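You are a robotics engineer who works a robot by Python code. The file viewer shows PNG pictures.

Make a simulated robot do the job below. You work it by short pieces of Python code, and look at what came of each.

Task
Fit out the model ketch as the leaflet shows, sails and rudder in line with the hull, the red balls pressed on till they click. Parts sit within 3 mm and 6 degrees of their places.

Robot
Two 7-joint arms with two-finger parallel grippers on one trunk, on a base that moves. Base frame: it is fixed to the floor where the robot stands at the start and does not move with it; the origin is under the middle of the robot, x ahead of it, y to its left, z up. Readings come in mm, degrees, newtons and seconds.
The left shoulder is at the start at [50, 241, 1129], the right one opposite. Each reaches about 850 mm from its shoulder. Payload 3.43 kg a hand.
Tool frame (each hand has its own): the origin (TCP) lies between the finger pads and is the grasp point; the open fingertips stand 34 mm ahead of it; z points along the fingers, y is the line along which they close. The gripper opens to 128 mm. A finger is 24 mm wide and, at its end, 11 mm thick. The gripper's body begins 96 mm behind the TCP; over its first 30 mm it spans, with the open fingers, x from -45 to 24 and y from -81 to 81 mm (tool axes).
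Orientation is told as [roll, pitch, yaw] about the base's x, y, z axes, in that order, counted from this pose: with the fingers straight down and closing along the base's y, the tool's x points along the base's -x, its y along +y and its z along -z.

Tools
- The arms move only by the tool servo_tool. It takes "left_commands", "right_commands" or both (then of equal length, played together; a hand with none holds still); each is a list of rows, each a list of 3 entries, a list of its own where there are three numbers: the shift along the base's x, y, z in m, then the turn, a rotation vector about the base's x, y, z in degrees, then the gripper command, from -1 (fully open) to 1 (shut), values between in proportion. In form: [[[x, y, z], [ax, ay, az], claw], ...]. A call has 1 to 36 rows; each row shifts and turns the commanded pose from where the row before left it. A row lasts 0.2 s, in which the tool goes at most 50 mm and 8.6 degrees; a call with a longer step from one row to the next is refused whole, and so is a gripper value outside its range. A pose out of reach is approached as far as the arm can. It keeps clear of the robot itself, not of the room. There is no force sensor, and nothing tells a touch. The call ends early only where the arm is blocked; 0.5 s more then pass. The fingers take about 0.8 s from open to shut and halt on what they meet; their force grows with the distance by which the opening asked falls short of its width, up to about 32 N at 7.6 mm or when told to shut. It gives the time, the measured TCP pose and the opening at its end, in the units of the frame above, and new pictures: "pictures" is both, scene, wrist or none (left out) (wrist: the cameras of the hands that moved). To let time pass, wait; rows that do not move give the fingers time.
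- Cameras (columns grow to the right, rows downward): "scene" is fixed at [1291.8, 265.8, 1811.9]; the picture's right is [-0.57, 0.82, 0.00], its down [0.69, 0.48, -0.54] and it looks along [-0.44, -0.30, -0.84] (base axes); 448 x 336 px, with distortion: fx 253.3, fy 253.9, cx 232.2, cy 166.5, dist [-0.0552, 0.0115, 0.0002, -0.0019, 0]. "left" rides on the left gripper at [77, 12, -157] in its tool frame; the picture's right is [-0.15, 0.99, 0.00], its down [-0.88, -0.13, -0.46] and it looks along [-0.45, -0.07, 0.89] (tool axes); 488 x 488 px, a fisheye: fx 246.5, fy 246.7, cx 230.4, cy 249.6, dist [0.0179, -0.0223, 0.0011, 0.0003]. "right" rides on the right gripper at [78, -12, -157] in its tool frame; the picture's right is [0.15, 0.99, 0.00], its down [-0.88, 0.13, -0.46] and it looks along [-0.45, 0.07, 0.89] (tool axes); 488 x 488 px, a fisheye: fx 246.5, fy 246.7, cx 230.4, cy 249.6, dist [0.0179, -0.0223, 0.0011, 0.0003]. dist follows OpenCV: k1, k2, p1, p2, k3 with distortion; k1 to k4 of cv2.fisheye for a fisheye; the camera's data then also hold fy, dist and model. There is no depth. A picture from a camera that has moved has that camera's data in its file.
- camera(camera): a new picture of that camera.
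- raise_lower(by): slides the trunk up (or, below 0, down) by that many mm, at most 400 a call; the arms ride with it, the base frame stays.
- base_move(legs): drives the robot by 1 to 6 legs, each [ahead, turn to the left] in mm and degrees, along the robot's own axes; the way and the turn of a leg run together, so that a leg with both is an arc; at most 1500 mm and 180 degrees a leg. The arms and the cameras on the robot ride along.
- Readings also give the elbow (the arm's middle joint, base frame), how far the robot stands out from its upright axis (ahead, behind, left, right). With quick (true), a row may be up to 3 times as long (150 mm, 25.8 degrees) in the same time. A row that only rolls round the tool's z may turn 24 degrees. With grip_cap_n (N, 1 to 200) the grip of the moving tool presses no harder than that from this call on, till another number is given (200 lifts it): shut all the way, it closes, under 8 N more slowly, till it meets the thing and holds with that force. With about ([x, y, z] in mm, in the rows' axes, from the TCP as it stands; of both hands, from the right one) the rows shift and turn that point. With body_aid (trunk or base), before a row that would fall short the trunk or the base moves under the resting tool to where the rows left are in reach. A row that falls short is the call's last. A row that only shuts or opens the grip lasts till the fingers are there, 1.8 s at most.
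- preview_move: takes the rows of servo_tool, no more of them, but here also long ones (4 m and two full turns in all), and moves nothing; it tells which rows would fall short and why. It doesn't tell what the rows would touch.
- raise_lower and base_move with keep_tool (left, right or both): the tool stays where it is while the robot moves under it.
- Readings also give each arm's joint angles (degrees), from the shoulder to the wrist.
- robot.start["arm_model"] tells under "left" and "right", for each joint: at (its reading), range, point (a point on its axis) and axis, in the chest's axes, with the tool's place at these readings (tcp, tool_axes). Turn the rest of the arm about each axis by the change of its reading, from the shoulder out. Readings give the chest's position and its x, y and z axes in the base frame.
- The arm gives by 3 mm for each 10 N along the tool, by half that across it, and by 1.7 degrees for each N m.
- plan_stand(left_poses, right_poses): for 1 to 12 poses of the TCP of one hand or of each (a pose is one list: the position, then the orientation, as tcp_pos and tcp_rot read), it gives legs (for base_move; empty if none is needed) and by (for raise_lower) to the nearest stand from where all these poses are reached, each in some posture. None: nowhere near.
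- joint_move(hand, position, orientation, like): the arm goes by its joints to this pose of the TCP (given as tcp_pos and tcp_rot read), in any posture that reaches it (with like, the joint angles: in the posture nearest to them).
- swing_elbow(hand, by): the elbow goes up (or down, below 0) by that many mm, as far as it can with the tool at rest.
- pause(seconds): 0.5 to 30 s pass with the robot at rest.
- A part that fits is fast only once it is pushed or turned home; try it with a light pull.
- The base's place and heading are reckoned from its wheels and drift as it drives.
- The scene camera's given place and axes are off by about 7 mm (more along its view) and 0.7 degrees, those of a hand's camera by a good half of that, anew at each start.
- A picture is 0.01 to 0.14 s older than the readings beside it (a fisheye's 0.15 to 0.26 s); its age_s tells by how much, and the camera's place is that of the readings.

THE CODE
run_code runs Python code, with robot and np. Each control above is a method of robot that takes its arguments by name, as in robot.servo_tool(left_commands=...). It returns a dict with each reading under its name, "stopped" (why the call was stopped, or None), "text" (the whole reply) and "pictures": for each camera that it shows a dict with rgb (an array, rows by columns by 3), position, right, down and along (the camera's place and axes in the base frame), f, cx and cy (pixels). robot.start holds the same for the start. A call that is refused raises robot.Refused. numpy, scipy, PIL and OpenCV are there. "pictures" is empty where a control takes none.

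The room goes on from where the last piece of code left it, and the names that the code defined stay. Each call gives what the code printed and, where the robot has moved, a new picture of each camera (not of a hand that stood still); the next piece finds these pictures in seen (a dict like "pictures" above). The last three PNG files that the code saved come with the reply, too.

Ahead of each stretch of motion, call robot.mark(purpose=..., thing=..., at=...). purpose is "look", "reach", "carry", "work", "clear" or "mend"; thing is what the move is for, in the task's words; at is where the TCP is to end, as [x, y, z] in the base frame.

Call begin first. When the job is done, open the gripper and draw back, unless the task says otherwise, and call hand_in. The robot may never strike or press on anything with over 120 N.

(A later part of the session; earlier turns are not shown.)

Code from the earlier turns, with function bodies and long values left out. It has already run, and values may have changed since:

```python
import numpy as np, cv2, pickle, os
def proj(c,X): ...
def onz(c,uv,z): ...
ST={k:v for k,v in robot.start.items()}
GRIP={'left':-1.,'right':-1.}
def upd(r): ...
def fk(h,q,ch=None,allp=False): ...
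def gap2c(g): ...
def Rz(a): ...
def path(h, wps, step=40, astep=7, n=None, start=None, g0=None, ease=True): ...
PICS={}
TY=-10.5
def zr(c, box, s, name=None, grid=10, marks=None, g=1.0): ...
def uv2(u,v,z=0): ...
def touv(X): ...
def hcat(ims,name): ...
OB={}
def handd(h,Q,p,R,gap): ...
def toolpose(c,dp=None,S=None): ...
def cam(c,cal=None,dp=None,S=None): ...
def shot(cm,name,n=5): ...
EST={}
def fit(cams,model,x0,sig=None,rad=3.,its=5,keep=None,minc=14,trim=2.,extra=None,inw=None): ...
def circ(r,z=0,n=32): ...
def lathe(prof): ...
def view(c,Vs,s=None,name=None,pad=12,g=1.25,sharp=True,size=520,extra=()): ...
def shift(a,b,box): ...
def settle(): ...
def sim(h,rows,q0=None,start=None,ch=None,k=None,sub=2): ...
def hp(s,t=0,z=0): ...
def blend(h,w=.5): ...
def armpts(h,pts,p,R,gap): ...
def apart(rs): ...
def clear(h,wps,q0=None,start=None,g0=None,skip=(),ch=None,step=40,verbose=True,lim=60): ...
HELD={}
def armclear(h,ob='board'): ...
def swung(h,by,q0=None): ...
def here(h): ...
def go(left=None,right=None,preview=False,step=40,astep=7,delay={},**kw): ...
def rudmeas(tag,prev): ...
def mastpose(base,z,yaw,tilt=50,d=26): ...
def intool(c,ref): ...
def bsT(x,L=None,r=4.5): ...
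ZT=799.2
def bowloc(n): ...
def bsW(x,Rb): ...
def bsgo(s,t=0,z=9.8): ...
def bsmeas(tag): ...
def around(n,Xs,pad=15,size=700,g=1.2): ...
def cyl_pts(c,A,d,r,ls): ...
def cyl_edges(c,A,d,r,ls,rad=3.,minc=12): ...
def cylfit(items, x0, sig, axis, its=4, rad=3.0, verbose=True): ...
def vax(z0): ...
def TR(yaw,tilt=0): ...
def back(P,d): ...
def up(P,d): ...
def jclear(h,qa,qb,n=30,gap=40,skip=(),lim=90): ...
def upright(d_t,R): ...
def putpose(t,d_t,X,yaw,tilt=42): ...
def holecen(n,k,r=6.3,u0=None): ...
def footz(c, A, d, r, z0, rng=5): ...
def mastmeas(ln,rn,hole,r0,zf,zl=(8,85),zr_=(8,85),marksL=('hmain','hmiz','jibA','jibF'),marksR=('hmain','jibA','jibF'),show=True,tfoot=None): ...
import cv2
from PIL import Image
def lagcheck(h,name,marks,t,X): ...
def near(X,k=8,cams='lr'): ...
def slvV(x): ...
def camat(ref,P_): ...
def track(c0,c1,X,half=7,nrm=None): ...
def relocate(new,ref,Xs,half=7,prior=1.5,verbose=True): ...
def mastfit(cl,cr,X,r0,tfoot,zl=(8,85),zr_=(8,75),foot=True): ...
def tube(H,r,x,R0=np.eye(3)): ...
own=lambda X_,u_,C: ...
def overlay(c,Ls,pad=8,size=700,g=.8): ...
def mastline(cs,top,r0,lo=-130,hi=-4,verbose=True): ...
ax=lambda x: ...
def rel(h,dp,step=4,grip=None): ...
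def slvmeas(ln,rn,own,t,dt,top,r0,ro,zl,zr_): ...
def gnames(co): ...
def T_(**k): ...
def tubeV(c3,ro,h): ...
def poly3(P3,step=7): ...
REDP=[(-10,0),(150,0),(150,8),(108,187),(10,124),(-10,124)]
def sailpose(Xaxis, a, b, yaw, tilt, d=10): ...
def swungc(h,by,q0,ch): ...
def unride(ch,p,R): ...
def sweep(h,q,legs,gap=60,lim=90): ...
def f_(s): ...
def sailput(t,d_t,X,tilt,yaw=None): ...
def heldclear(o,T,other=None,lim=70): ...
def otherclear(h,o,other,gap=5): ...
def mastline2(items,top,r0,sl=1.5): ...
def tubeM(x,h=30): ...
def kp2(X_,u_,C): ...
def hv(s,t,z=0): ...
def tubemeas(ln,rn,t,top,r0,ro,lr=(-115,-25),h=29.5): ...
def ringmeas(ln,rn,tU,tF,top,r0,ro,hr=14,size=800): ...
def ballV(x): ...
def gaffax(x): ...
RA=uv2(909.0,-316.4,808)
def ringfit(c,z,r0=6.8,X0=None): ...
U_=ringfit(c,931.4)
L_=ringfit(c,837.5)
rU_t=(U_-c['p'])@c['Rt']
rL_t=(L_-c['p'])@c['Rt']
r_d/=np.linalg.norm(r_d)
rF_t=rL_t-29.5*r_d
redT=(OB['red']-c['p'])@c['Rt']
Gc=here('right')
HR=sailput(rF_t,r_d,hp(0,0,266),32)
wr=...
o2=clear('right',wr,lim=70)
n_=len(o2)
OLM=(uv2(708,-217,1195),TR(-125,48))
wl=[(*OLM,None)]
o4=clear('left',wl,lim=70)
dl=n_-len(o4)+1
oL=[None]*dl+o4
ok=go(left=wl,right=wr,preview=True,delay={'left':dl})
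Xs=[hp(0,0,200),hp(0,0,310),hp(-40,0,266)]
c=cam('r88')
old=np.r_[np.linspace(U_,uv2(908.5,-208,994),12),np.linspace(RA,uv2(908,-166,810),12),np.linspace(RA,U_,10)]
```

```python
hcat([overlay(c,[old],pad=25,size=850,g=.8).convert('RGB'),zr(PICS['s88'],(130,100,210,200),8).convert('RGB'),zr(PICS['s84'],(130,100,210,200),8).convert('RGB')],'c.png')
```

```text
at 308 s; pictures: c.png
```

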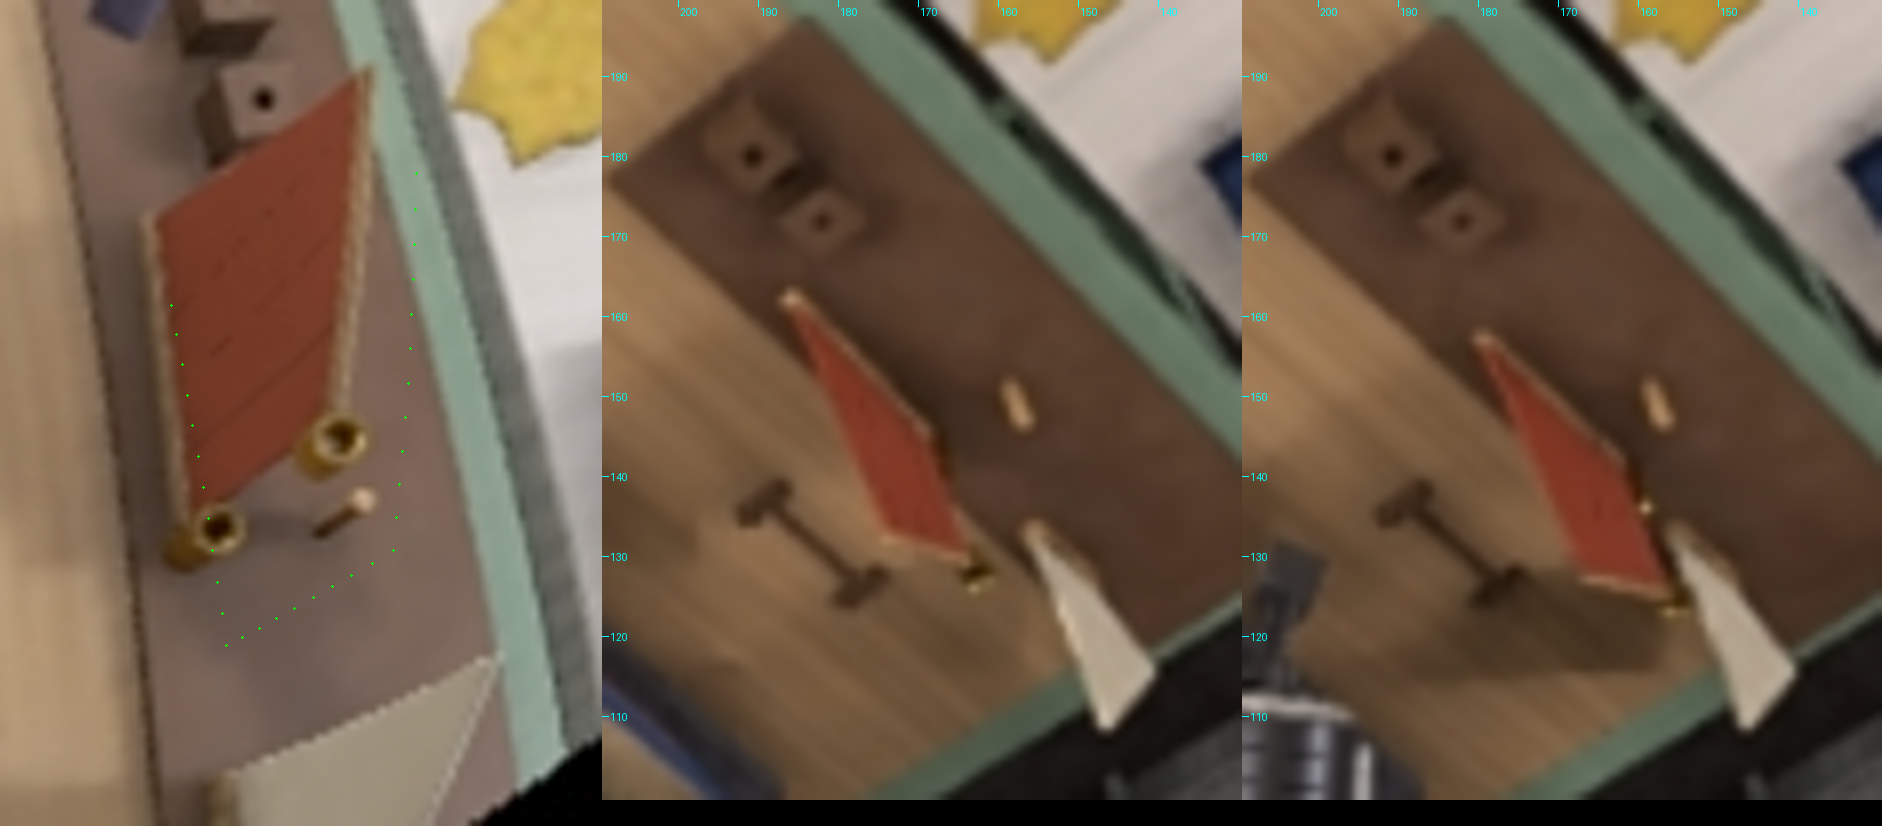

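```python
print([(k,PICS[k].get('t')) for k in PICS if PICS[k].get('cam')=='scene' or k[0] not in 'lr'])
st0=robot.start['pictures']['scene']['rgb']
def crop(rgb,box,s): return Image.fromarray(cv2.resize(rgb[box[1]:box[3],box[0]:box[2]],None,fx=s,fy=s,interpolation=cv2.INTER_CUBIC)[::-1,::-1].copy())
hcat([crop(st0,(115,95,215,200),8),crop(PICS['s84']['rgb'],(115,95,215,200),8)],'a.png')
print(path('right',wr,start=Gc,n=22)[0][:8], GRIP)
```

```text
[('hull1', 2.7), ('S0', None), ('L0', None), ('R0', None), ('S1', 2.7), ('hull2', 4.5), ('bar2_0', 82.4), ('bar2_in', 84.2), ('bar1_in', 93.7), ('green_0', 118.2), ('green_1', 119.1), ('green_in', 121.0), ('S2', 121.0), ('S3', 127.8), ('s84', 293.0), ('s88', 307.9)]
[[[0.0, 0.0, 0.006152131551133266], [1.5902773407317584e-15, 1.7208904197980494e-15, 1.559942257250475e-14], 1.0], [[0.0, 0.0, 0.011185693729333139], [0.0, 0.0, 0.0], 1.0], [[0.0, 0.0, 0.011185693729333139], [0.0, 0.0, 0.0], 1.0], [[0.0, 0.0, 0.011185693729333252], [0.0, 0.0, 0.0], 1.0], [[-0.0014053847947974418, 0.0004991976443924387, 0.017824526201714548], [0.014381273400703689, 0.009606166115804485, -0.22311498229262508], 1.0], [[-0.00543029768239694, 0.0019288609222450077, 0.03683762672451621], [0.05556812334019939, 0.03711747970270631, -0.8620989608943446], 1.0], [[-0.005430297682396826, 0.0019288609222450645, 0.03683762672451621], [0.05556812334019638, 0.037117479702701205, -0.862098960894334], 1.0], [[-0.00543029768239694, 0.0019288609222450077, 0.03683762672451599], [0.055568123340194835, 0.03711747970270684, -0.8620989608943554], 1.0]] {'left': 0.0, 'right': 1}
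at 308 s; pictures: a.png
```

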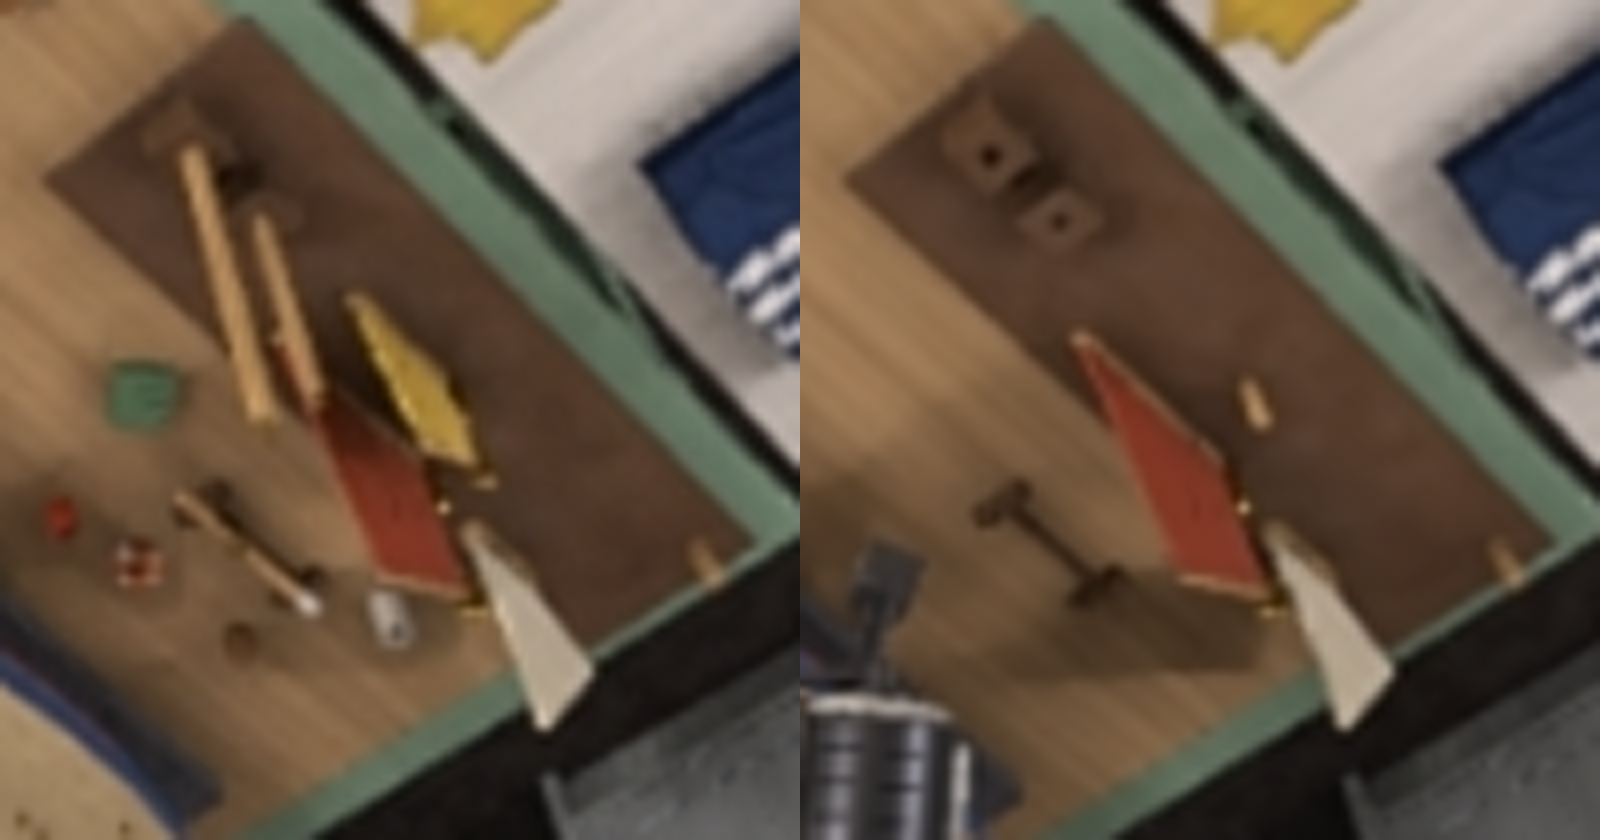

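```python
c=cam('r88'); z_=zr(PICS['r88'],(88,48,140,125),11,g=1.3); hcat([z_],'a.png')
U0=onz(c,(103.5,65.5),931.4); U_=ringfit(c,931.4,X0=U0); L0=onz(c,(119.5,60),837.5)
print(touv(U0),touv(L0))
cl=cam('l88'); print(touv(onz(cl,(353.5,15.5),931.4)))
```

```text
[ 890.7 -293.6  931.4] 7.0 0.27 in tool [ 218.2  -304.69  342.57]
[ 889.33 -293.69  931.4 ] [ 896.46 -276.51  837.5 ]
[ 897.8  -276.02  931.4 ]
at 308 s; pictures: a.png
```

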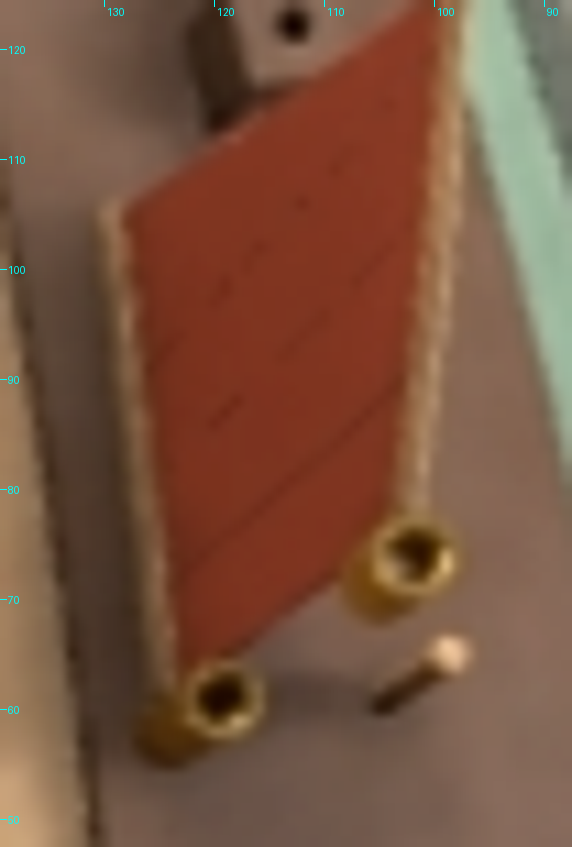

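```python
U_=ringfit(c,931.4,X0=onz(c,(101.7,74),931.4)); L_=ringfit(c,837.5,X0=onz(c,(119.2,61.2),837.5))
print('clew',touv(onz(c,(129.2,106),816)).round(1),'peak',touv(onz(c,(96.7,128),995)).round(1),'yellow peg',touv(onz(c,(98.4,65),838)).round(1))
RA=uv2(897.3,-275,808); RY=TY+90
OB['red']=poly3([RA+Rz(RY)@[a,0,b] for a,b in REDP])
GR=sailpose(RA,66,158,RY,32,0); preR=up(back(GR,55),8)
wr=[(uv2(740,-410,1290),TR(88,32),gap2c(26)),(uv2(870,-345,1130),TR(90,32),None),(*preR,gap2c(24),20)]
o=clear('right',wr+[(*GR,None)],lim=70); otherclear('right',o,'left',26)
redT=(OB['red']-GR[0])@GR[1]; rF_t=(RA-GR[0])@GR[1]; r_d=np.array([0,0,1.])@GR[1]; HR=sailput(rF_t,r_d,hp(0,0,266),32); red_=OB.pop('red')
w2=[(*up(GR,40),None,12),(*sailput(rF_t,r_d,uv2(820,-360,1000),32),None),(*sailput(rF_t,r_d,uv2(760,-480,1100),32),None),(*sailput(rF_t,r_d,uv2(620,-450,1175),32),None),(*up(HR,8),None,25),(*HR,None,8)]
o2=clear('right',w2,q0=o[-1][0],start=GR,lim=70); heldclear(o2,redT,'left'); otherclear('right',o2,'left')
o3=clear('right',[(*up(HR,-203),None)],q0=o2[-1][0],start=HR,lim=70); heldclear(o3,redT,'left'); otherclear('right',o3,'left')
OB['red']=red_
```

```text
[ 898.  -273.2  931.4] 6.0 0.19 in tool [ 200.53 -310.76  353.63]
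[ 897.5 -273.5  837.5] 6.1 0.16 in tool [ 250.76 -310.67  432.97]
clew [ 902.8 -124.7  816. ] peak [ 905.8 -163.8  995. ] yellow peg [ 959.2 -272.7  838. ]
right 21 rows; end q [  97.   44. -117.   69.  136.  -61.  -77.] elbow [ 631. -444. 1254.] maxerr 0.0 margins [22. 67. 30. 39. 18.  1. 91.] 
    {'jib': (50, 'cam', 20), 'main': (62, 'upper', 20), 'red': (12, 'fing', 20)}
to left 72
right 24 rows; end q [ 152.   77.  -95.  110.  148. -105.  -23.] elbow [ 449. -554. 1312.] maxerr 28.9 margins [10. 66. 29. 34. 16.  0. 95.] 
    {'jib': (56, 'cam', 0), 'main': (64, 'upper', 0)}
held {'jib': 59, 'main': 16, 'left': 46}
to left 30
right 7 rows; end q [ 137.  103. -109.  138.  126.  -90.  -37.] elbow [ 378. -570. 1193.] maxerr 0.0 margins [ 20.  44.  38.   6.  18.  11. 135.] 
    {'main': (28, 'fing', 6)}
held {'deck': 61, 'cabin': 24, 'barrels': 49, 'lanterns': 54, 'main': 1, 'miz': 30, 'slvMain': 3, 'slvMiz': 38, 'yel': 21, 'left': 62}
to left 52
at 308 s; pictures: none, as the robot has not moved
```

```python
def ballpose(Xc,yaw,tilt,x=6.0,m=6.2): 
    R=TR(yaw,tilt); return np.array(Xc)-R@[x,0,34-m],R
BC=np.array([843.4,67.8,ZT+10])
print(touv(OB['board'].max(0)),touv(ST['left_elbow']),touv(fk('left',ST['left_joint angles'],allp=True)[2][1]))
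for yaw,tilt in[(-90,30),(-105,30),(-120,30),(-75,28),(-90,24),(60,28),(90,28)]:
    GB=ballpose(BC,yaw,tilt); print(yaw,tilt,'low',round(min((GB[0]+GB[1]@[x,0,34])[2] for x in(-12,12))-ZT,1))
    wl=[(uv2(830,40,1130),TR((yaw-125)/2,38),gap2c(44)),(*up(back(GB,40),90),None),(*GB,None)]
    o=clear('left',wl,lim=80,skip=('ball1',))
```

```text
[ 670.65  464.4  1070.  ] [ 646.24  165.64 1282.7 ] [ 340.32  218.9  1232.6 ]
-90 30 low 1.6
left 19 rows; end q [ 70.  42. -93.  67. 115. -61. -82.] elbow [ 551.  431. 1150.] maxerr 0.0 margins [72. 15. 54. 53. 31. 29. 90.] 
    {'board': (-9, 'fore', 18)}
-105 30 low 1.6
left 19 rows; end q [ 70.  35. -92.  55. 116. -72. -99.] elbow [ 575.  402. 1143.] maxerr 0.0 margins [72. 15. 55. 52. 31. 22. 73.] 
    {'board': (-3, 'fore', 18)}
-120 30 low 1.6
left 19 rows; end q [  72.   27.  -93.   42.  116.  -82. -116.] elbow [ 600.  363. 1142.] maxerr 0.0 margins [72. 15. 54. 40. 31. 16. 56.] 
    {'board': (6, 'fore', 18)}
-75 28 low 1.7
left 19 rows; end q [ 73.  47. -98.  78. 109. -50. -60.] elbow [ 536.  450. 1163.] maxerr 0.0 margins [ 72.  16.  49.  54.  31.  34. 110.] 
    {'board': (-10, 'fore', 18)}
-90 24 low 1.9
left 19 rows; end q [ 73.  41. -97.  71. 109. -61. -74.] elbow [ 558.  428. 1161.] maxerr 0.0 margins [72. 15. 50. 53. 31. 29. 98.] 
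    {'board': (3, 'fore', 18)}
60 28 low 1.7
left 31 rows; end q [  90.   18. -126.   87.   68.  -72.  135.] elbow [ 632.  325. 1222.] maxerr 0.0 margins [45. 16. 20. 30. 31. 36. 37.] 
    {'board': (12, 'cam', 24)}
90 28 low 1.7
left 35 rows; end q [  88.   10. -126.   69.   85.  -79.  148.] elbow [ 643.  283. 1210.] maxerr 0.0 margins [40. 16. 20. 34. 31. 29. 24.] 
    {'board': (46, 'cam', 24)}
at 308 s; pictures: none, as the robot has not moved
```

```python
def ballpose(Xc,yaw,tilt,low=1.8):
    R=TR(yaw,tilt); s_,c_=np.sin(np.radians(tilt)),np.cos(np.radians(tilt)); m=(Xc[2]-ZT-low)/(s_+c_); x=12-m
    if tilt<16: x=tilt/16*4.5; m=(Xc[2]-ZT-low-(12-x)*s_)/c_
    return np.array(Xc)-R@[x,0,34-m],R
for yaw,tilt in[(-90,28),(-110,28),(-90,15),(-110,15),(-110,5)]:
  for by in(.01,60):
    GB=ballpose(BC,yaw,tilt); print(yaw,tilt,by,((BC-GB[0])@GB[1]).round(1))
    wl=[(uv2(830,40,1130),TR((yaw-125)/2,36),gap2c(44)),(*up(back(GB,40),90),None),(*GB,None)]
    q_,el=swung('left',by)
    o=clear('left',wl,q0=q_,lim=90,skip=('ball1',))
```

```text
-90 28 0.01 [ 5.9  0.  27.9]
left 19 rows; end q [ 72.  42. -96.  68. 114. -60. -80.] elbow [ 554.  431. 1156.] maxerr 0.0 margins [71. 15. 51. 53. 30. 29. 92.] 
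    {'board': (-4, 'fore', 18)}
-90 28 60 [ 5.9  0.  27.9]
left 19 rows; end q [  78.   41. -106.   68.  121.  -57.  -82.] elbow [ 562.  428. 1175.] maxerr 0.0 margins [62. 16. 41. 53. 11. 32. 90.] 
    {'board': (7, 'fore', 18)}
-110 28 0.01 [ 5.9  0.  27.9]
left 19 rows; end q [  72.   33.  -93.   54.  115.  -74. -102.] elbow [ 583.  393. 1147.] maxerr 0.0 margins [71. 15. 54. 51. 30. 21. 70.] 
    {'board': (4, 'fore', 18)}
-110 28 60 [ 5.9  0.  27.9]
left 19 rows; end q [  76.   33. -102.   54.  121.  -71. -104.] elbow [ 588.  392. 1161.] maxerr 0.0 margins [62. 15. 45. 51. 11. 23. 68.] 
    {'board': (14, 'fore', 18)}
-90 15 0.01 [ 4.2  0.  27.6]
left 18 rows; end q [  79.   39. -103.   74.  101.  -61.  -64.] elbow [ 573.  417. 1178.] maxerr 0.0 margins [ 71.  16.  44.  53.  30.  29. 104.] 
    {'board': (19, 'fore', 17)}
-90 15 60 [ 4.2  0.  27.6]
left 18 rows; end q [  85.   37. -114.   74.  109.  -56.  -65.] elbow [ 582.  411. 1201.] maxerr 0.0 margins [ 62.  16.  33.  53.  11.  33. 101.] 
    {'board': (32, 'fore', 17)}
-110 15 0.01 [ 4.2  0.  27.6]
left 18 rows; end q [  77.   35. -100.   67.  103.  -68.  -86.] elbow [ 585.  400. 1169.] maxerr 0.0 margins [71. 15. 47. 52. 30. 21. 86.] 
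    {'board': (21, 'fore', 17)}
-110 15 60 [ 4.2  0.  27.6]
left 18 rows; end q [  82.   34. -109.   67.  110.  -64.  -88.] elbow [ 591.  396. 1188.] maxerr 0.0 margins [62. 15. 38. 52. 11. 24. 84.] 
    {'board': (33, 'fore', 17)}
-110 5 0.01 [ 1.4  0.  26.7]
left 18 rows; end q [  81.   33. -106.   74.   93.  -67.  -74.] elbow [ 593.  393. 1184.] maxerr 0.0 margins [71. 15. 41. 52. 30. 21. 92.] 
    {'board': (31, 'fore', 17)}
-110 5 60 [ 1.4  0.  26.7]
left 18 rows; end q [  86.   31. -115.   74.  100.  -62.  -75.] elbow [ 600.  387. 1205.] maxerr 0.0 margins [62. 15. 32. 52. 11. 23. 90.] 
    {'board': (44, 'fore', 17)}
at 308 s; pictures: none, as the robot has not moved
```

```python
for yaw,tilt in[(-100,20),(-110,20),(-110,12)]:
    GB=ballpose(BC,yaw,tilt); hiB=up(back(GB,40),75)
    wl=[(uv2(830,40,1130),TR((yaw-125)/2,34),gap2c(44)),(*hiB,None)]
    o=clear('left',wl,lim=90,skip=('ball1',))
    for by in(50,90):
        q_,el=swung('left',by,o[-1][0]); print(yaw,tilt,by,q_.round(),touv(el).round())
        o2=clear('left',[(*GB,None)],q0=q_,start=hiB,g0=gap2c(44),lim=90,skip=('ball1',))
```

```text
left 15 rows; end q [ 86.  43. -96.  75. 109. -76. -76.] elbow [ 562.  436. 1215.] maxerr 0.0 margins [72. 15. 51. 52. 31. 25. 96.] 
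    {'board': (77, 'body', 14)}
-100 20 50 [ 100.   40. -119.   75.  125.  -67.  -82.] [ 571.  425. 1266.]
left 4 rows; end q [  86.   35. -120.   68.  124.  -56.  -86.] elbow [ 590.  402. 1207.] maxerr 0.0 margins [72. 58. 27. 66. 40. 51. 86.] 
    {'board': (38, 'fore', 3)}
-100 20 90 [ 109.   34. -137.   75.  141.  -59.  -89.] [ 580.  402. 1306.]
left 4 rows; end q [  89.   33. -126.   68.  129.  -54.  -88.] elbow [ 595.  396. 1218.] maxerr 0.0 margins [66. 56. 15. 66. 28. 56. 84.] 
    {'board': (45, 'fore', 3)}
left 15 rows; end q [ 86.  40. -95.  70. 110. -81. -88.] elbow [ 575.  422. 1212.] maxerr 0.0 margins [72. 15. 52. 52. 31. 21. 84.] 
    {'board': (83, 'body', 14)}
-110 20 50 [  99.   37. -118.   70.  126.  -71.  -93.] [ 583.  411. 1263.]
left 4 rows; end q [  86.   32. -119.   63.  125.  -61.  -97.] elbow [ 599.  389. 1203.] maxerr 0.0 margins [73. 55. 28. 61. 38. 46. 75.] 
    {'board': (42, 'fore', 3)}
-110 20 90 [ 108.   31. -138.   70.  144.  -64. -101.] [ 592.  387. 1303.]
left 4 rows; end q [  88.   30. -125.   63.  131.  -59.  -99.] elbow [ 603.  383. 1214.] maxerr 0.0 margins [67. 53. 15. 61. 26. 51. 73.] 
    {'board': (49, 'fore', 3)}
left 15 rows; end q [ 89.  39. -98.  77. 103. -79. -79.] elbow [ 578.  419. 1226.] maxerr 0.0 margins [72. 15. 49. 52. 31. 21. 93.] 
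    {'board': (75, 'body', 14)}
-110 12 50 [ 102.   36. -120.   77.  118.  -69.  -83.] [ 584.  406. 1276.]
left 4 rows; end q [  89.   31. -122.   69.  115.  -58.  -86.] elbow [ 602.  385. 1216.] maxerr 0.0 margins [71. 54. 25. 67. 47. 48. 86.] 
    {'board': (50, 'fore', 3)}
-110 12 90 [ 111.   29. -137.   77.  133.  -61.  -90.] [ 591.  381. 1317.]
left 4 rows; end q [  91.   29. -127.   69.  120.  -56.  -88.] elbow [ 606.  380. 1226.] maxerr 0.0 margins [64. 52. 13. 67. 35. 55. 84.] 
    {'board': (56, 'fore', 3)}
at 308 s; pictures: none, as the robot has not moved
```

```python
GB=ballpose(BC,-110,18); hiB=up(back(GB,40),75)
wl=[(uv2(830,40,1130),TR(-118,33),gap2c(44)),(*hiB,None)]
RA=uv2(897.3,-274,808); RY=TY+87.5; OB['red']=poly3([RA+Rz(RY)@[a,0,b] for a,b in REDP])
GR=sailpose(RA,66,158,RY,32,0); preR=up(back(GR,58),8)
wr=[(uv2(730,-275,1255),TR(87,32),gap2c(26)),(*up(preR,25),None),(*preR,gap2c(24),20)]
o=clear('right',wr+[(*GR,None)],lim=70); o=clear('left',wl,lim=80)
ok=go(left=wl,right=wr,preview=True,delay={'right':4})
rs={'left':path('left',wl,n=19,start=here('left'))[0],'right':[[[0,0,0],[0,0,0],1]]*4+path('right',wr,n=15,start=here('right'))[0]}
assert ok and apart(rs)[0]>60
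robot.mark(purpose='mend',thing='red sail',at=GR[0].round().tolist())
go(left=wl,right=wr,delay={'right':4})
upd(robot.swing_elbow(hand='left',by=65)); print(np.round(ST['left_joint angles']),touv(ST['left_elbow']))
settle(); shot('right','r89',10); shot('left','l89',10); c=cam('r89')
U_=ringfit(c,931.4); L_=ringfit(c,837.5)
hcat([overlay(c,[U_+circ(6.8),L_+circ(6.8),np.linspace(RA+[0,0,121],RA+Rz(RY)@[108,0,186],12)],size=850,g=.7,pad=20),zr(PICS['r89'],(205,200,255,280),10,g=1.3)],'a.png')
```

```text
right 15 rows; end q [  95.   45. -111.   70.  131.  -61.  -72.] elbow [ 628. -449. 1244.] maxerr 0.0 margins [ 23.  68.  36.  37.  18.   9. 100.] 
    {'jib': (50, 'cam', 14), 'main': (59, 'upper', 14), 'red': (12, 'fing', 14)}
left 15 rows; end q [ 87.  40. -96.  72. 108. -80. -85.] elbow [ 575.  422. 1216.] maxerr 0.0 margins [71. 15. 51. 52. 31. 21. 87.] 
    {}
hands apart (143, 0, 'fing', 0)
18 rows: every row is in reach
left 18 rows at [852.2  81.5 950.2] err [0.9 0.2 0.1] [-0.1  0.2 -0.1] gap 44.3 q [ 86.  40. -95.  71. 108. -81. -86.] el [ 585.  422. 1215.]
right 18 rows at [ 839.5 -399.9 1025. ] err [-0.8 -1.4  1.8] [-0.   0.  -0.1] gap 24.1 q [ 100.   50. -108.   70.  130.  -69.  -72.] el [ 606. -467. 1263.]
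[ 102.   36. -123.   71.  128.  -69.  -92.] [ 593.06  403.74 1274.1 ]
[ 898.  -272.1  931.4] 7.5 0.08 in tool [76.92 -1.89 61.87]
[ 898.4 -273.8  837.5] 6.7 0.2 in tool [128.12  -2.27 140.6 ]
at 314 s; pictures: scene, right, left, a.png
```

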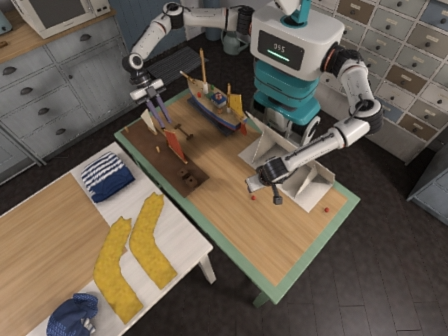

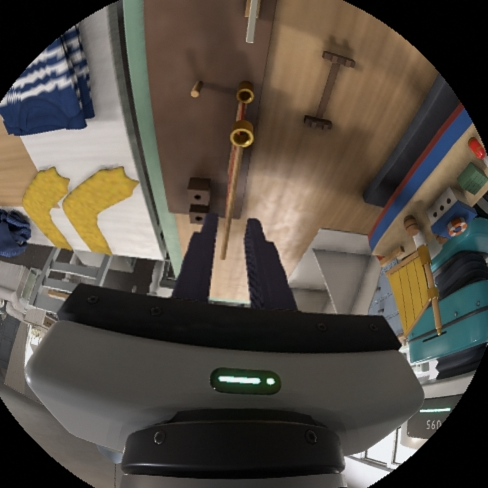

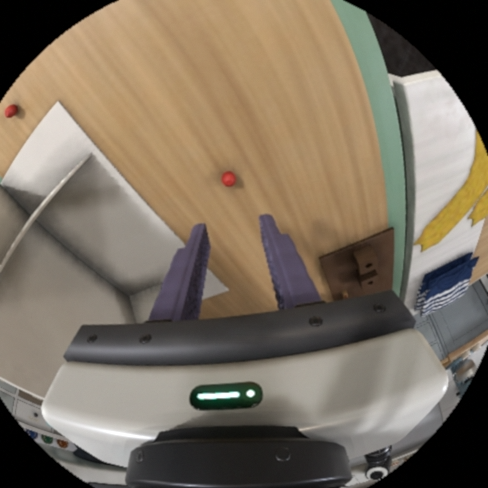

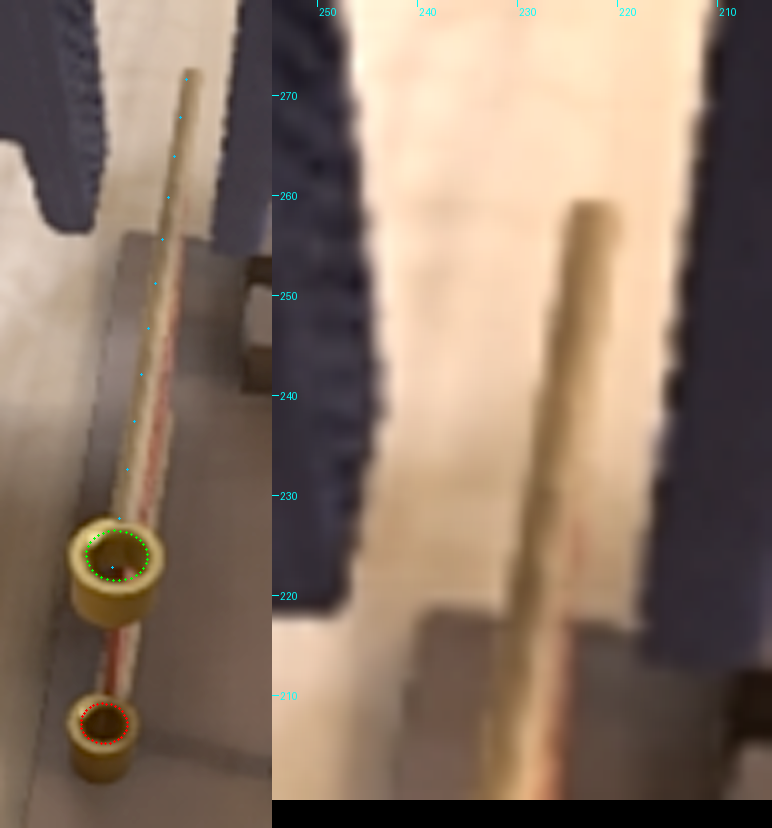

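```python
pk=onz(c,(222.7,259),995); print(touv(pk).round(1)); RA=uv2(898.2,-273.3,808); dv=pk-RA; RY=np.degrees(np.arctan2(dv[1],dv[0])); print(RY-TY,np.hypot(*dv[:2]))
cb=cam('l89')
def ballM(x): return lathe([(4,0),(6.8,3),(8.5,6.5),(9.1,10),(8.5,13.5),(6.8,17),(4,20)])*[x[2],x[2],x[3]]+[x[0],x[1],ZT]
cs=[cam(n) for n in('l67','l35','l34','l8','l89')]
xb,i=fit(cs,ballM,[843.4,67.8,1,1],[3,3,.2,.3],minc=12); print(xb.round(2),i['mad'])
xb2,i=fit([cb],lambda x:ballM([x[0],x[1],xb[2],xb[3]]),xb[:2],[3,3],minc=12); print(xb2.round(2),i['mad'])
hcat([view(k,[ballM(xb)],size=330) for k in cs],'a.png')
```

```text
[ 903.  -162.1  995. ]
87.54097111150762 111.29663310781994
[843.32  67.95   0.99   0.98] 0.3
[841.72  66.82] 0.14
at 314 s; pictures: a.png
```

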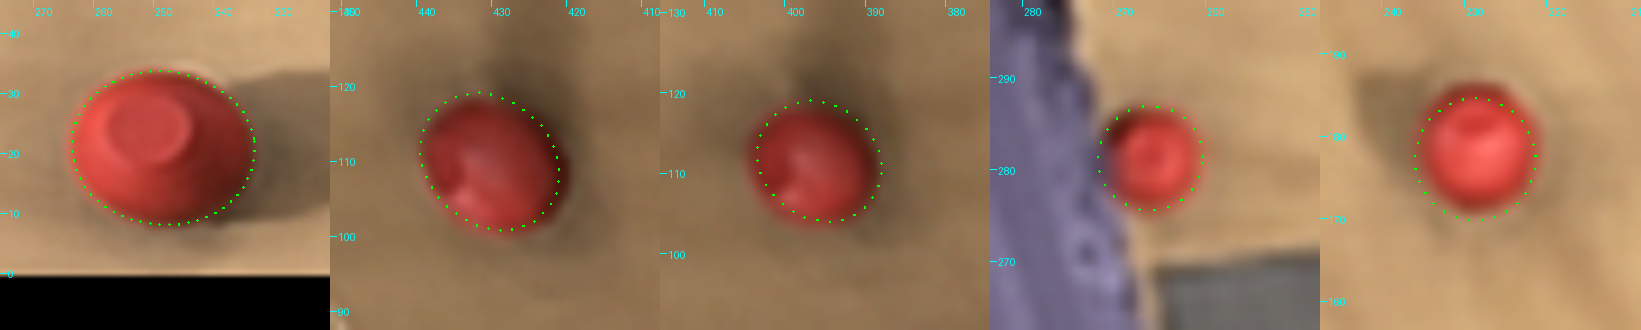

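```python
GR=sailpose(RA,66,158,RY,32,0); OB['red']=poly3([RA+Rz(RY)@[a,0,b] for a,b in REDP])
BC=np.array([842.2,67.1,ZT+10]); GB=ballpose(BC,-110,18)
for h,n in(('left','l89'),('right','r89')): EST[h]=toolpose(PICS[n]); blend(h,.5)
wl=[(*up(back(GB,20),5),gap2c(36),22),(*back(GB,12),None,10)]; wr=[(*GR,gap2c(18),12)]
o=clear('left',wl+[(*GB,None)],lim=80,skip=('ball1',))
go(left=wl,right=wr); armclear('left'); armclear('right','main')
settle(); shot('right','r90',10); shot('left','l90',10); c=cam('r90')
U_=ringfit(c,931.4); L_=ringfit(c,837.5)
cb=cam('l90'); xb2,i=fit([cb],lambda x:ballM([x[0],x[1],x[2],x[3]]),[*BC[:2],1,1],[2,2,.1,.15],minc=12); print(xb2.round(2),i['mad'],'in tool',(np.r_[xb2[:2],ZT+10]-cb['p'])@cb['Rt'])
hcat([view(cb,[ballM(xb2)],size=700,pad=20),zr(PICS['r90'],(200,90,280,310),4,g=1.3)],'a.png')
```

```text
left 7 rows; end q [  88.   31. -122.   65.  125.  -59.  -95.] elbow [ 599.  387. 1211.] maxerr 0.0 margins [69. 54. 24. 63. 36. 47. 77.] 
    {'board': (46, 'fore', 6)}
left 7 rows at [844.1  71.7 848.4] err [-1.6 -1.4 -0.1] [ 0.2 -0.   0.4] gap 35.3 q [  90.   32. -123.   67.  125.  -60.  -94.] el [ 605.  392. 1220.]
right 7 rows at [ 849.2 -368.7  965.2] err [ 1.1 -0.6 -0.8] [ 0.1  0.1 -0.1] gap 18.1 q [  92.   45. -107.   69.  129.  -63.  -72.] el [ 624. -449. 1235.]
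left board {'fing': 156, 'body': 95, 'cam': 170, 'wrist': 133, 'fore': 55, 'upper': 114}
right main {'fing': 295, 'body': 231, 'cam': 283, 'wrist': 263, 'fore': 103, 'upper': 56}
[ 898.6 -272.7  931.4] 6.6 0.31 in tool [73.33  0.65 -6.46]
[ 899.  -273.2  837.5] 6.6 0.19 in tool [123.64   0.07  72.83]
[842.11  67.8    0.98   1.06] 0.1 in tool [ 6.85 -0.55 39.16]
at 317 s; pictures: scene, right, left, a.png
```

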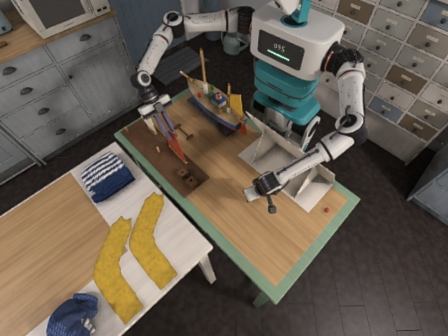

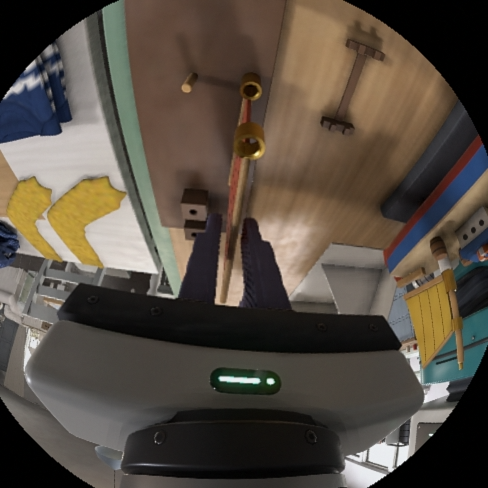

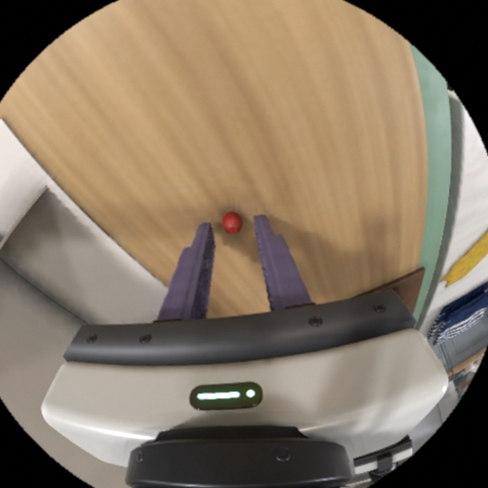

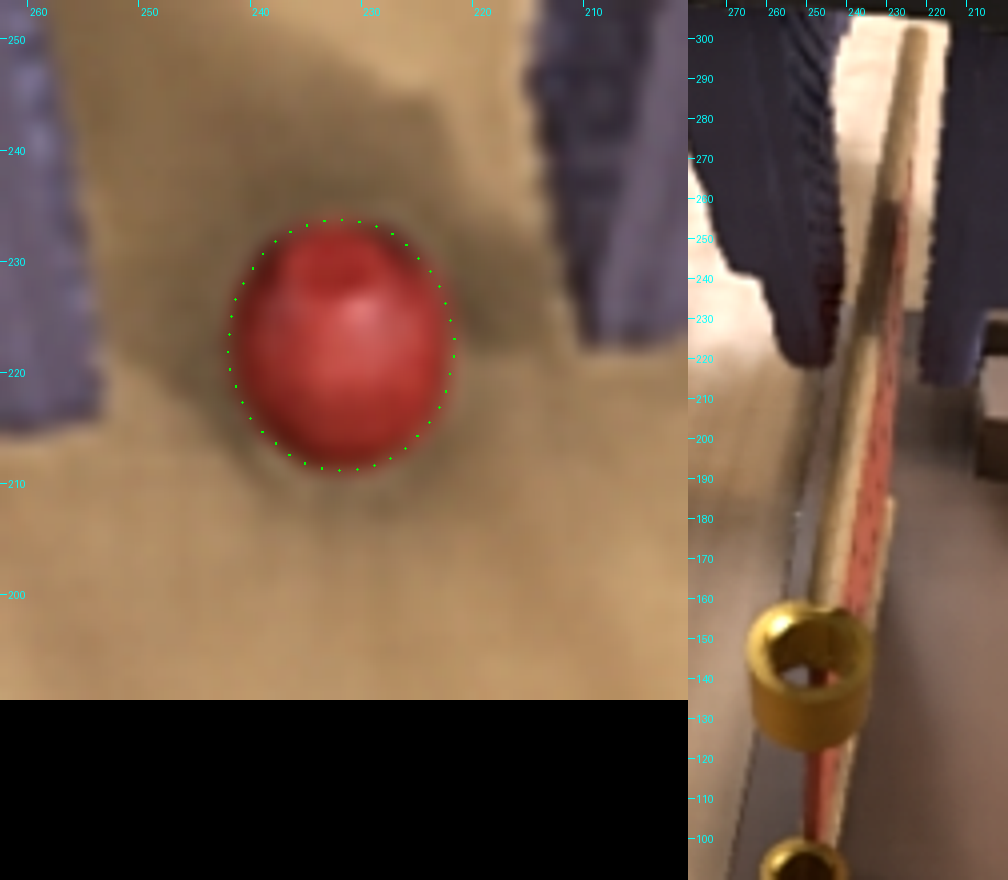

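```python
BC=np.array([842.1,67.6,ZT+10.5]); GB=ballpose(BC,-110,18,low=2.2); print((BC-GB[0])@GB[1])
EST['left']=toolpose(PICS['l90']); blend('left',.6)
go(left=[(*GB,gap2c(28),4)])
settle(); shot('left','l91',10); cb=cam('l91'); xb2,i=fit([cb],lambda x:ballM([x[0],x[1],.98,1.06]),BC[:2],[2,2],minc=12); print(xb2.round(2),i['mad'],'in tool',(np.r_[xb2[:2],ZT+10.5]-cb['p'])@cb['Rt'],'low',min((cb['p']+cb['Rt']@[x,0,34])[2] for x in(-12,12))-ZT)
r_=upd(robot.servo_tool(left_commands=[[[0,0,0],[0,0,0],1]],right_commands=[[[0,0,0],[0,0,0],1]])); GRIP['left']=GRIP['right']=1; HELD['left']=18; HELD['right']=5
settle(); print(ST['left_finger_gap'],ST['right_finger_gap']); shot('left','l92',10); shot('right','r92',10); c=cam('r92')
U_=ringfit(c,931.4); L_=ringfit(c,837.5)
hcat([zr(PICS['l91'],(200,195,265,265),9,g=1.2),zr(PICS['l92'],(200,195,265,265),9,g=1.2),zr(PICS['r92'],(200,90,280,310),3,g=1.3)],'a.png')
```

```text
[ 5.41  0.   27.41]
left 4 rows at [845.   70.4 836.7] err [ 1.2 -0.1 -0.7] [ 0.2 -0.  -0. ] gap 28.5 q [  88.   31. -122.   65.  124.  -59.  -95.] el [ 611.  387. 1212.]
[842.34  67.6 ] 0.16 in tool [ 5.   -0.79 27.38] low 2.0518918007419416
17.0 3.0
[ 899.1 -272.7  931.4] 6.6 0.24 in tool [73.36  0.27 -6.36]
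[ 899.4 -273.2  837.5] 6.6 0.16 in tool [123.64  -0.29  72.94]
at 320 s; pictures: scene, right, left, a.png
```

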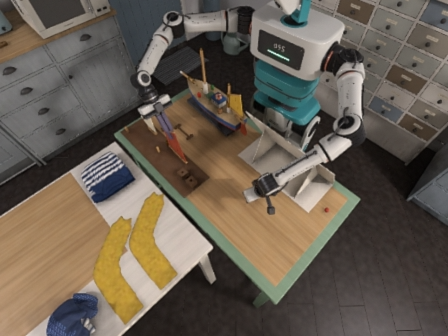

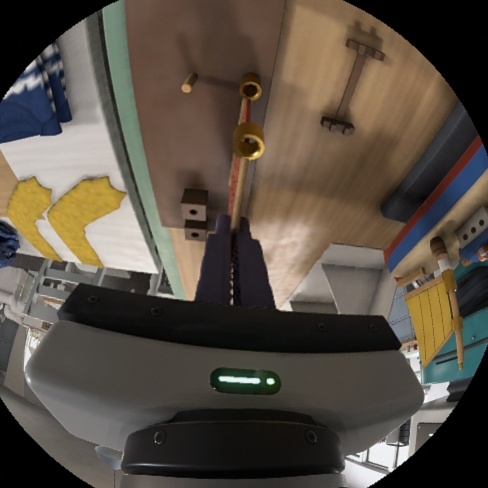

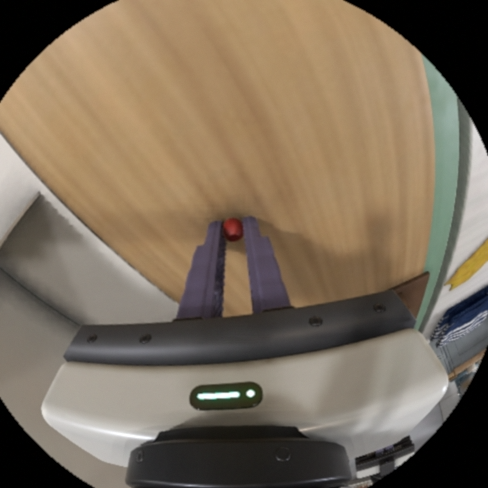

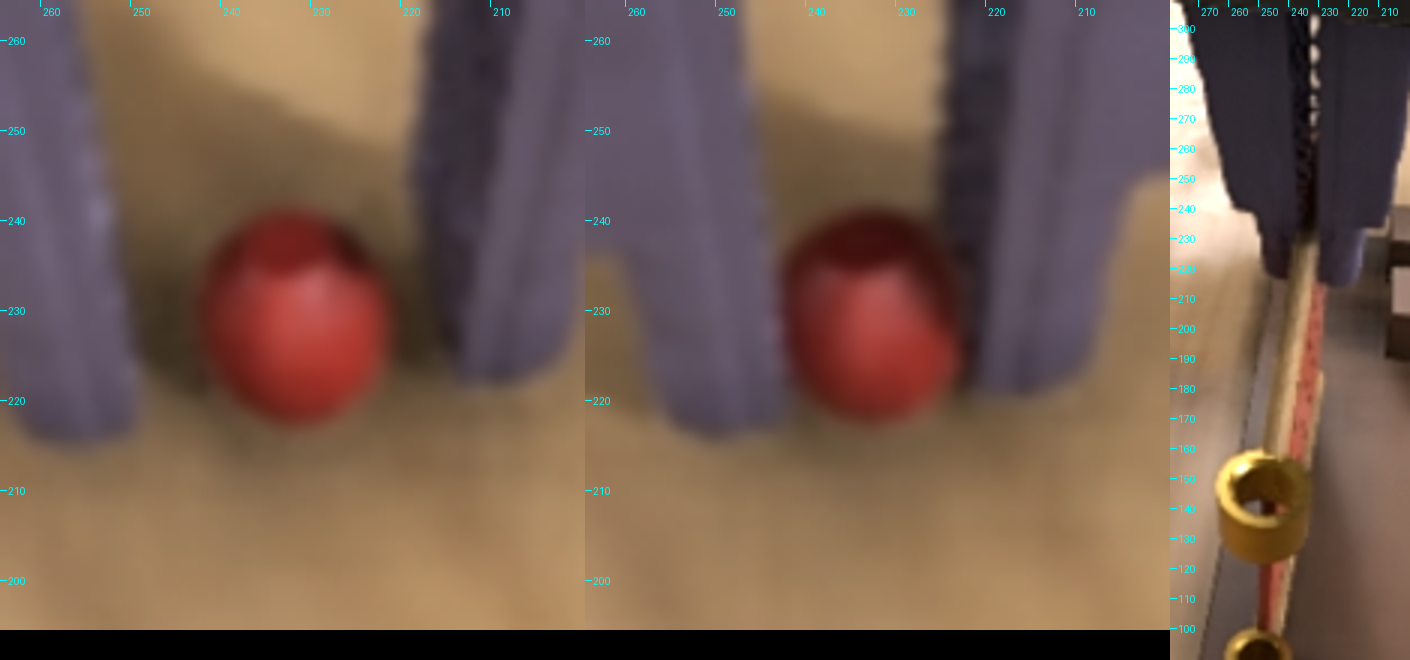

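```python
rU_t=(U_-c['p'])@c['Rt']; rL_t=(L_-c['p'])@c['Rt']; r_d=np.array([0,0,1.])@c['Rt']; rF_t=rL_t-29.5*r_d
redT=(OB['red']-c['p'])@c['Rt']; OB.pop('red'); OB.pop('ball1')
cb=cam('l92'); b_t=(np.r_[xb2[:2],ZT+10.5]-cb['p'])@cb['Rt']; b_t[1]=0.05; b_d=np.array([0,0,1.])@cb['Rt']
Gc=here('right'); Gl=here('left')
robot.mark(purpose='carry',thing='red sail',at=sailput(rF_t,r_d,hp(0,0,62),32)[0].round().tolist())
go(left=[(*up(Gl,25),None,6)],right=[(*up(Gc,25),None,6)])
settle(); shot('right','r93',8); shot('left','l93',8)
print(ST['left_finger_gap'],ST['right_finger_gap'],shift(PICS['r92'],PICS['r93'],(236,132,262,158)),shift(PICS['r92'],PICS['r93'],(243,80,259,96)))
hcat([zr(PICS['l93'],(200,195,265,265),9,g=1.2),zr(PICS['r92'],(215,65,280,230),5,g=1.3),zr(PICS['r93'],(215,65,280,230),5,g=1.3)],'a.png')
```

```text
left 6 rows at [845.2  68.5 862.8] err [ 1.4 -2.   0.4] [ 0.1 -0.2  0. ] gap 17.0 q [  92.   32. -124.   69.  126.  -60.  -93.] el [ 607.  393. 1227.]
right 6 rows at [ 849.  -369.5  990.3] err [ 0.9 -1.4 -0.7] [ 0.1  0.1 -0.1] gap 3.0 q [  96.   46. -108.   70.  130.  -65.  -70.] el [ 623. -452. 1246.]
17.0 3.0 [-0.28 -0.18] [-0.22  0.4 ]
at 322 s; pictures: scene, right, left, a.png
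```

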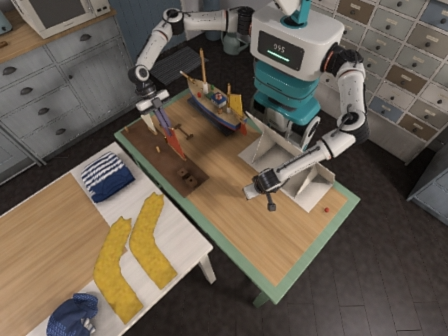

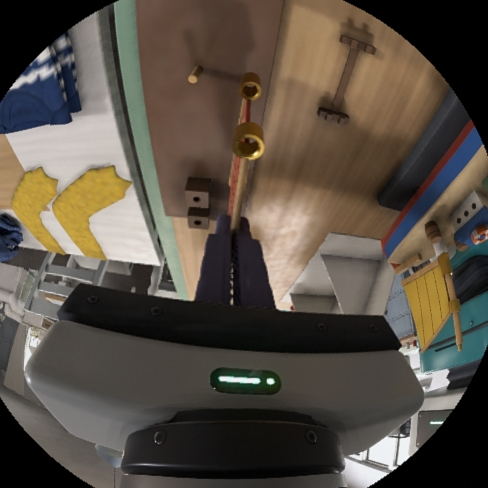

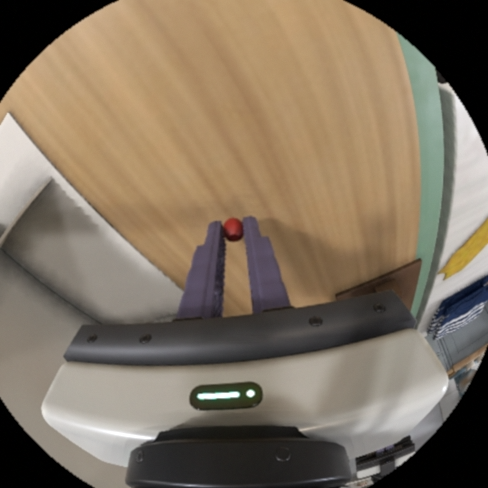

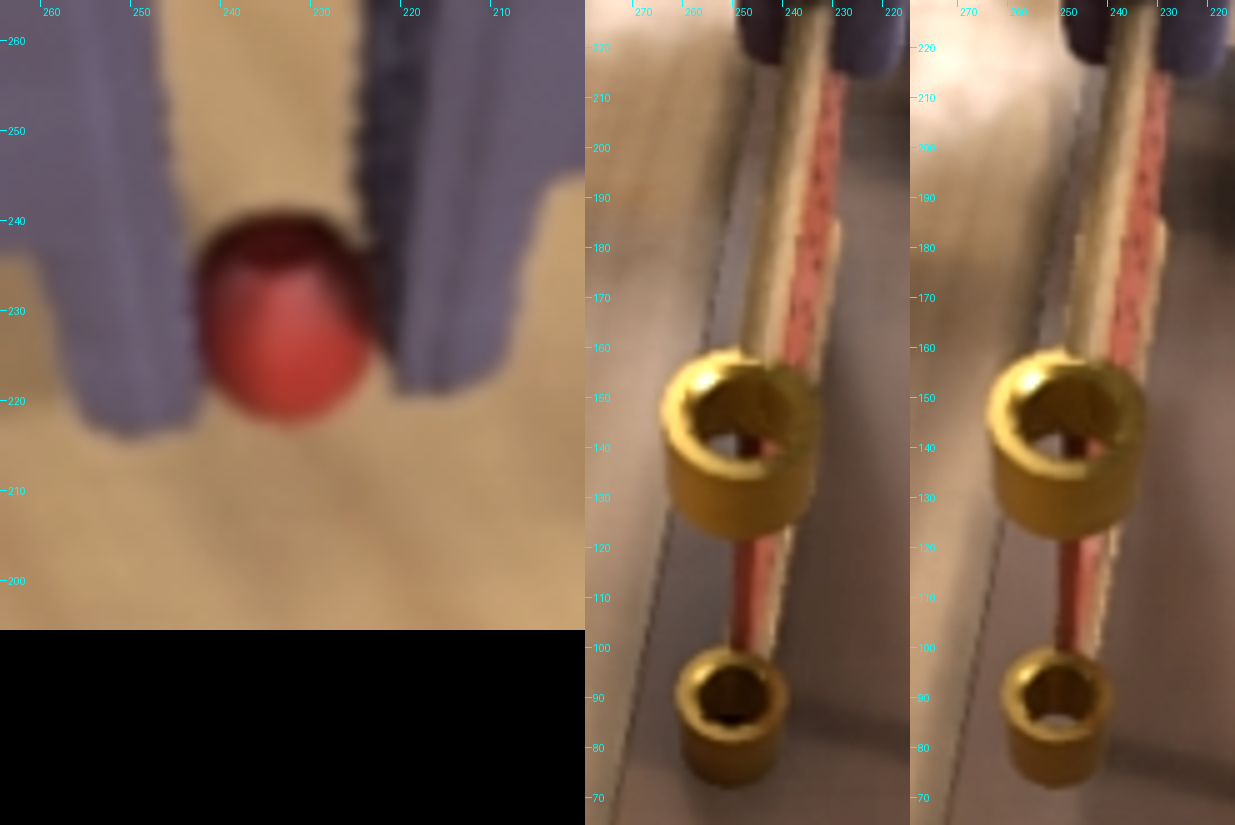

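```python
HR=sailput(rF_t,r_d,hp(0,0,266),32); Gc=here('right'); Gl=here('left')
wr=[(*sailput(rF_t,r_d,uv2(870,-280,960),32),None,30),(*sailput(rF_t,r_d,uv2(700,-320,1165),32),None,35),(*up(HR,8),None,25),(*HR,None,8)]
o2=clear('right',wr,lim=70); heldclear(o2,redT); n_=len(o2)
OLM=(uv2(755,-240,1190),TR(-104,50)); wl=[(*up(Gl,130),None,30),(uv2(815,20,1150),TR(-106,38),None),(*OLM,None)]
o4=clear('left',wl,lim=70); print(n_,len(o4))
cc=camat('l93',OLM); v=touv(cc['position'])-touv(hp(0,0,250)); print([proj(cc,hp(0,0,z)).round() for z in(60,250,295)],proj(cc,hp(55,0,0)).round(),np.degrees(np.arctan2(-v[1],-v[0])).round(),np.linalg.norm(v).round())
dl=3; N_=max(n_,len(o4)+dl); oR=sim('right',path('right',wr,n=N_,start=here('right'))[0]); oL=sim('left',[[[0,0,0],[0,0,0],1]]*dl+path('left',wl,n=N_-dl,start=here('left'))[0])
print([round(min(v.min() for v in handd('left',a[2]+redT@a[3].T,b[2],b[3],18).values())) for a,b in zip(oR,oL)])
o3=clear('right',[(*up(HR,-203),None)],q0=o2[-1][0],start=HR,lim=70); p,R=OLM
print('  to right',round(min(min(v.min() for v in handd('left',Q,p,R,18).values())-r for x in o3 for Q,r in armpts('right',x[1],x[2],x[3],5))))
ok=go(left=wl,right=wr,preview=True,delay={'left':dl})
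```

```text
right 19 rows; end q [ 150.   77.  -94.  110.  148. -105.  -23.] elbow [ 451. -555. 1308.] maxerr 0.0 margins [ 19.  70.  39.  34.  16.   9. 103.] 
    {'main': (67, 'upper', 0)}
held {'main': 14}
left 19 rows; end q [104.  -7. -89.  58. 138. -61. -50.] elbow [ 640.  184. 1303.] maxerr 0.0 margins [60. 16. 24. 56. 21. 38. 80.] 
    {}
19 19
[array([141., 147.]), array([139., 258.]), array([140., 290.])] [159. 138.] -130.0 354.0
[321, 317, 312, 312, 314, 318, 326, 332, 308, 281, 257, 235, 214, 192, 171, 148, 132, 125, 130, 123, 104, 96]
right 7 rows; end q [ 136.  102. -108.  137.  126.  -90.  -37.] elbow [ 378. -571. 1192.] maxerr 0.0 margins [ 21.  45.  39.   7.  18.  11. 135.] 
    {'main': (26, 'fing', 6)}
  to right 74
hands apart (103, 0, 'fing', 21)
22 rows: every row is in reach
at 322 s; pictures: scene
```

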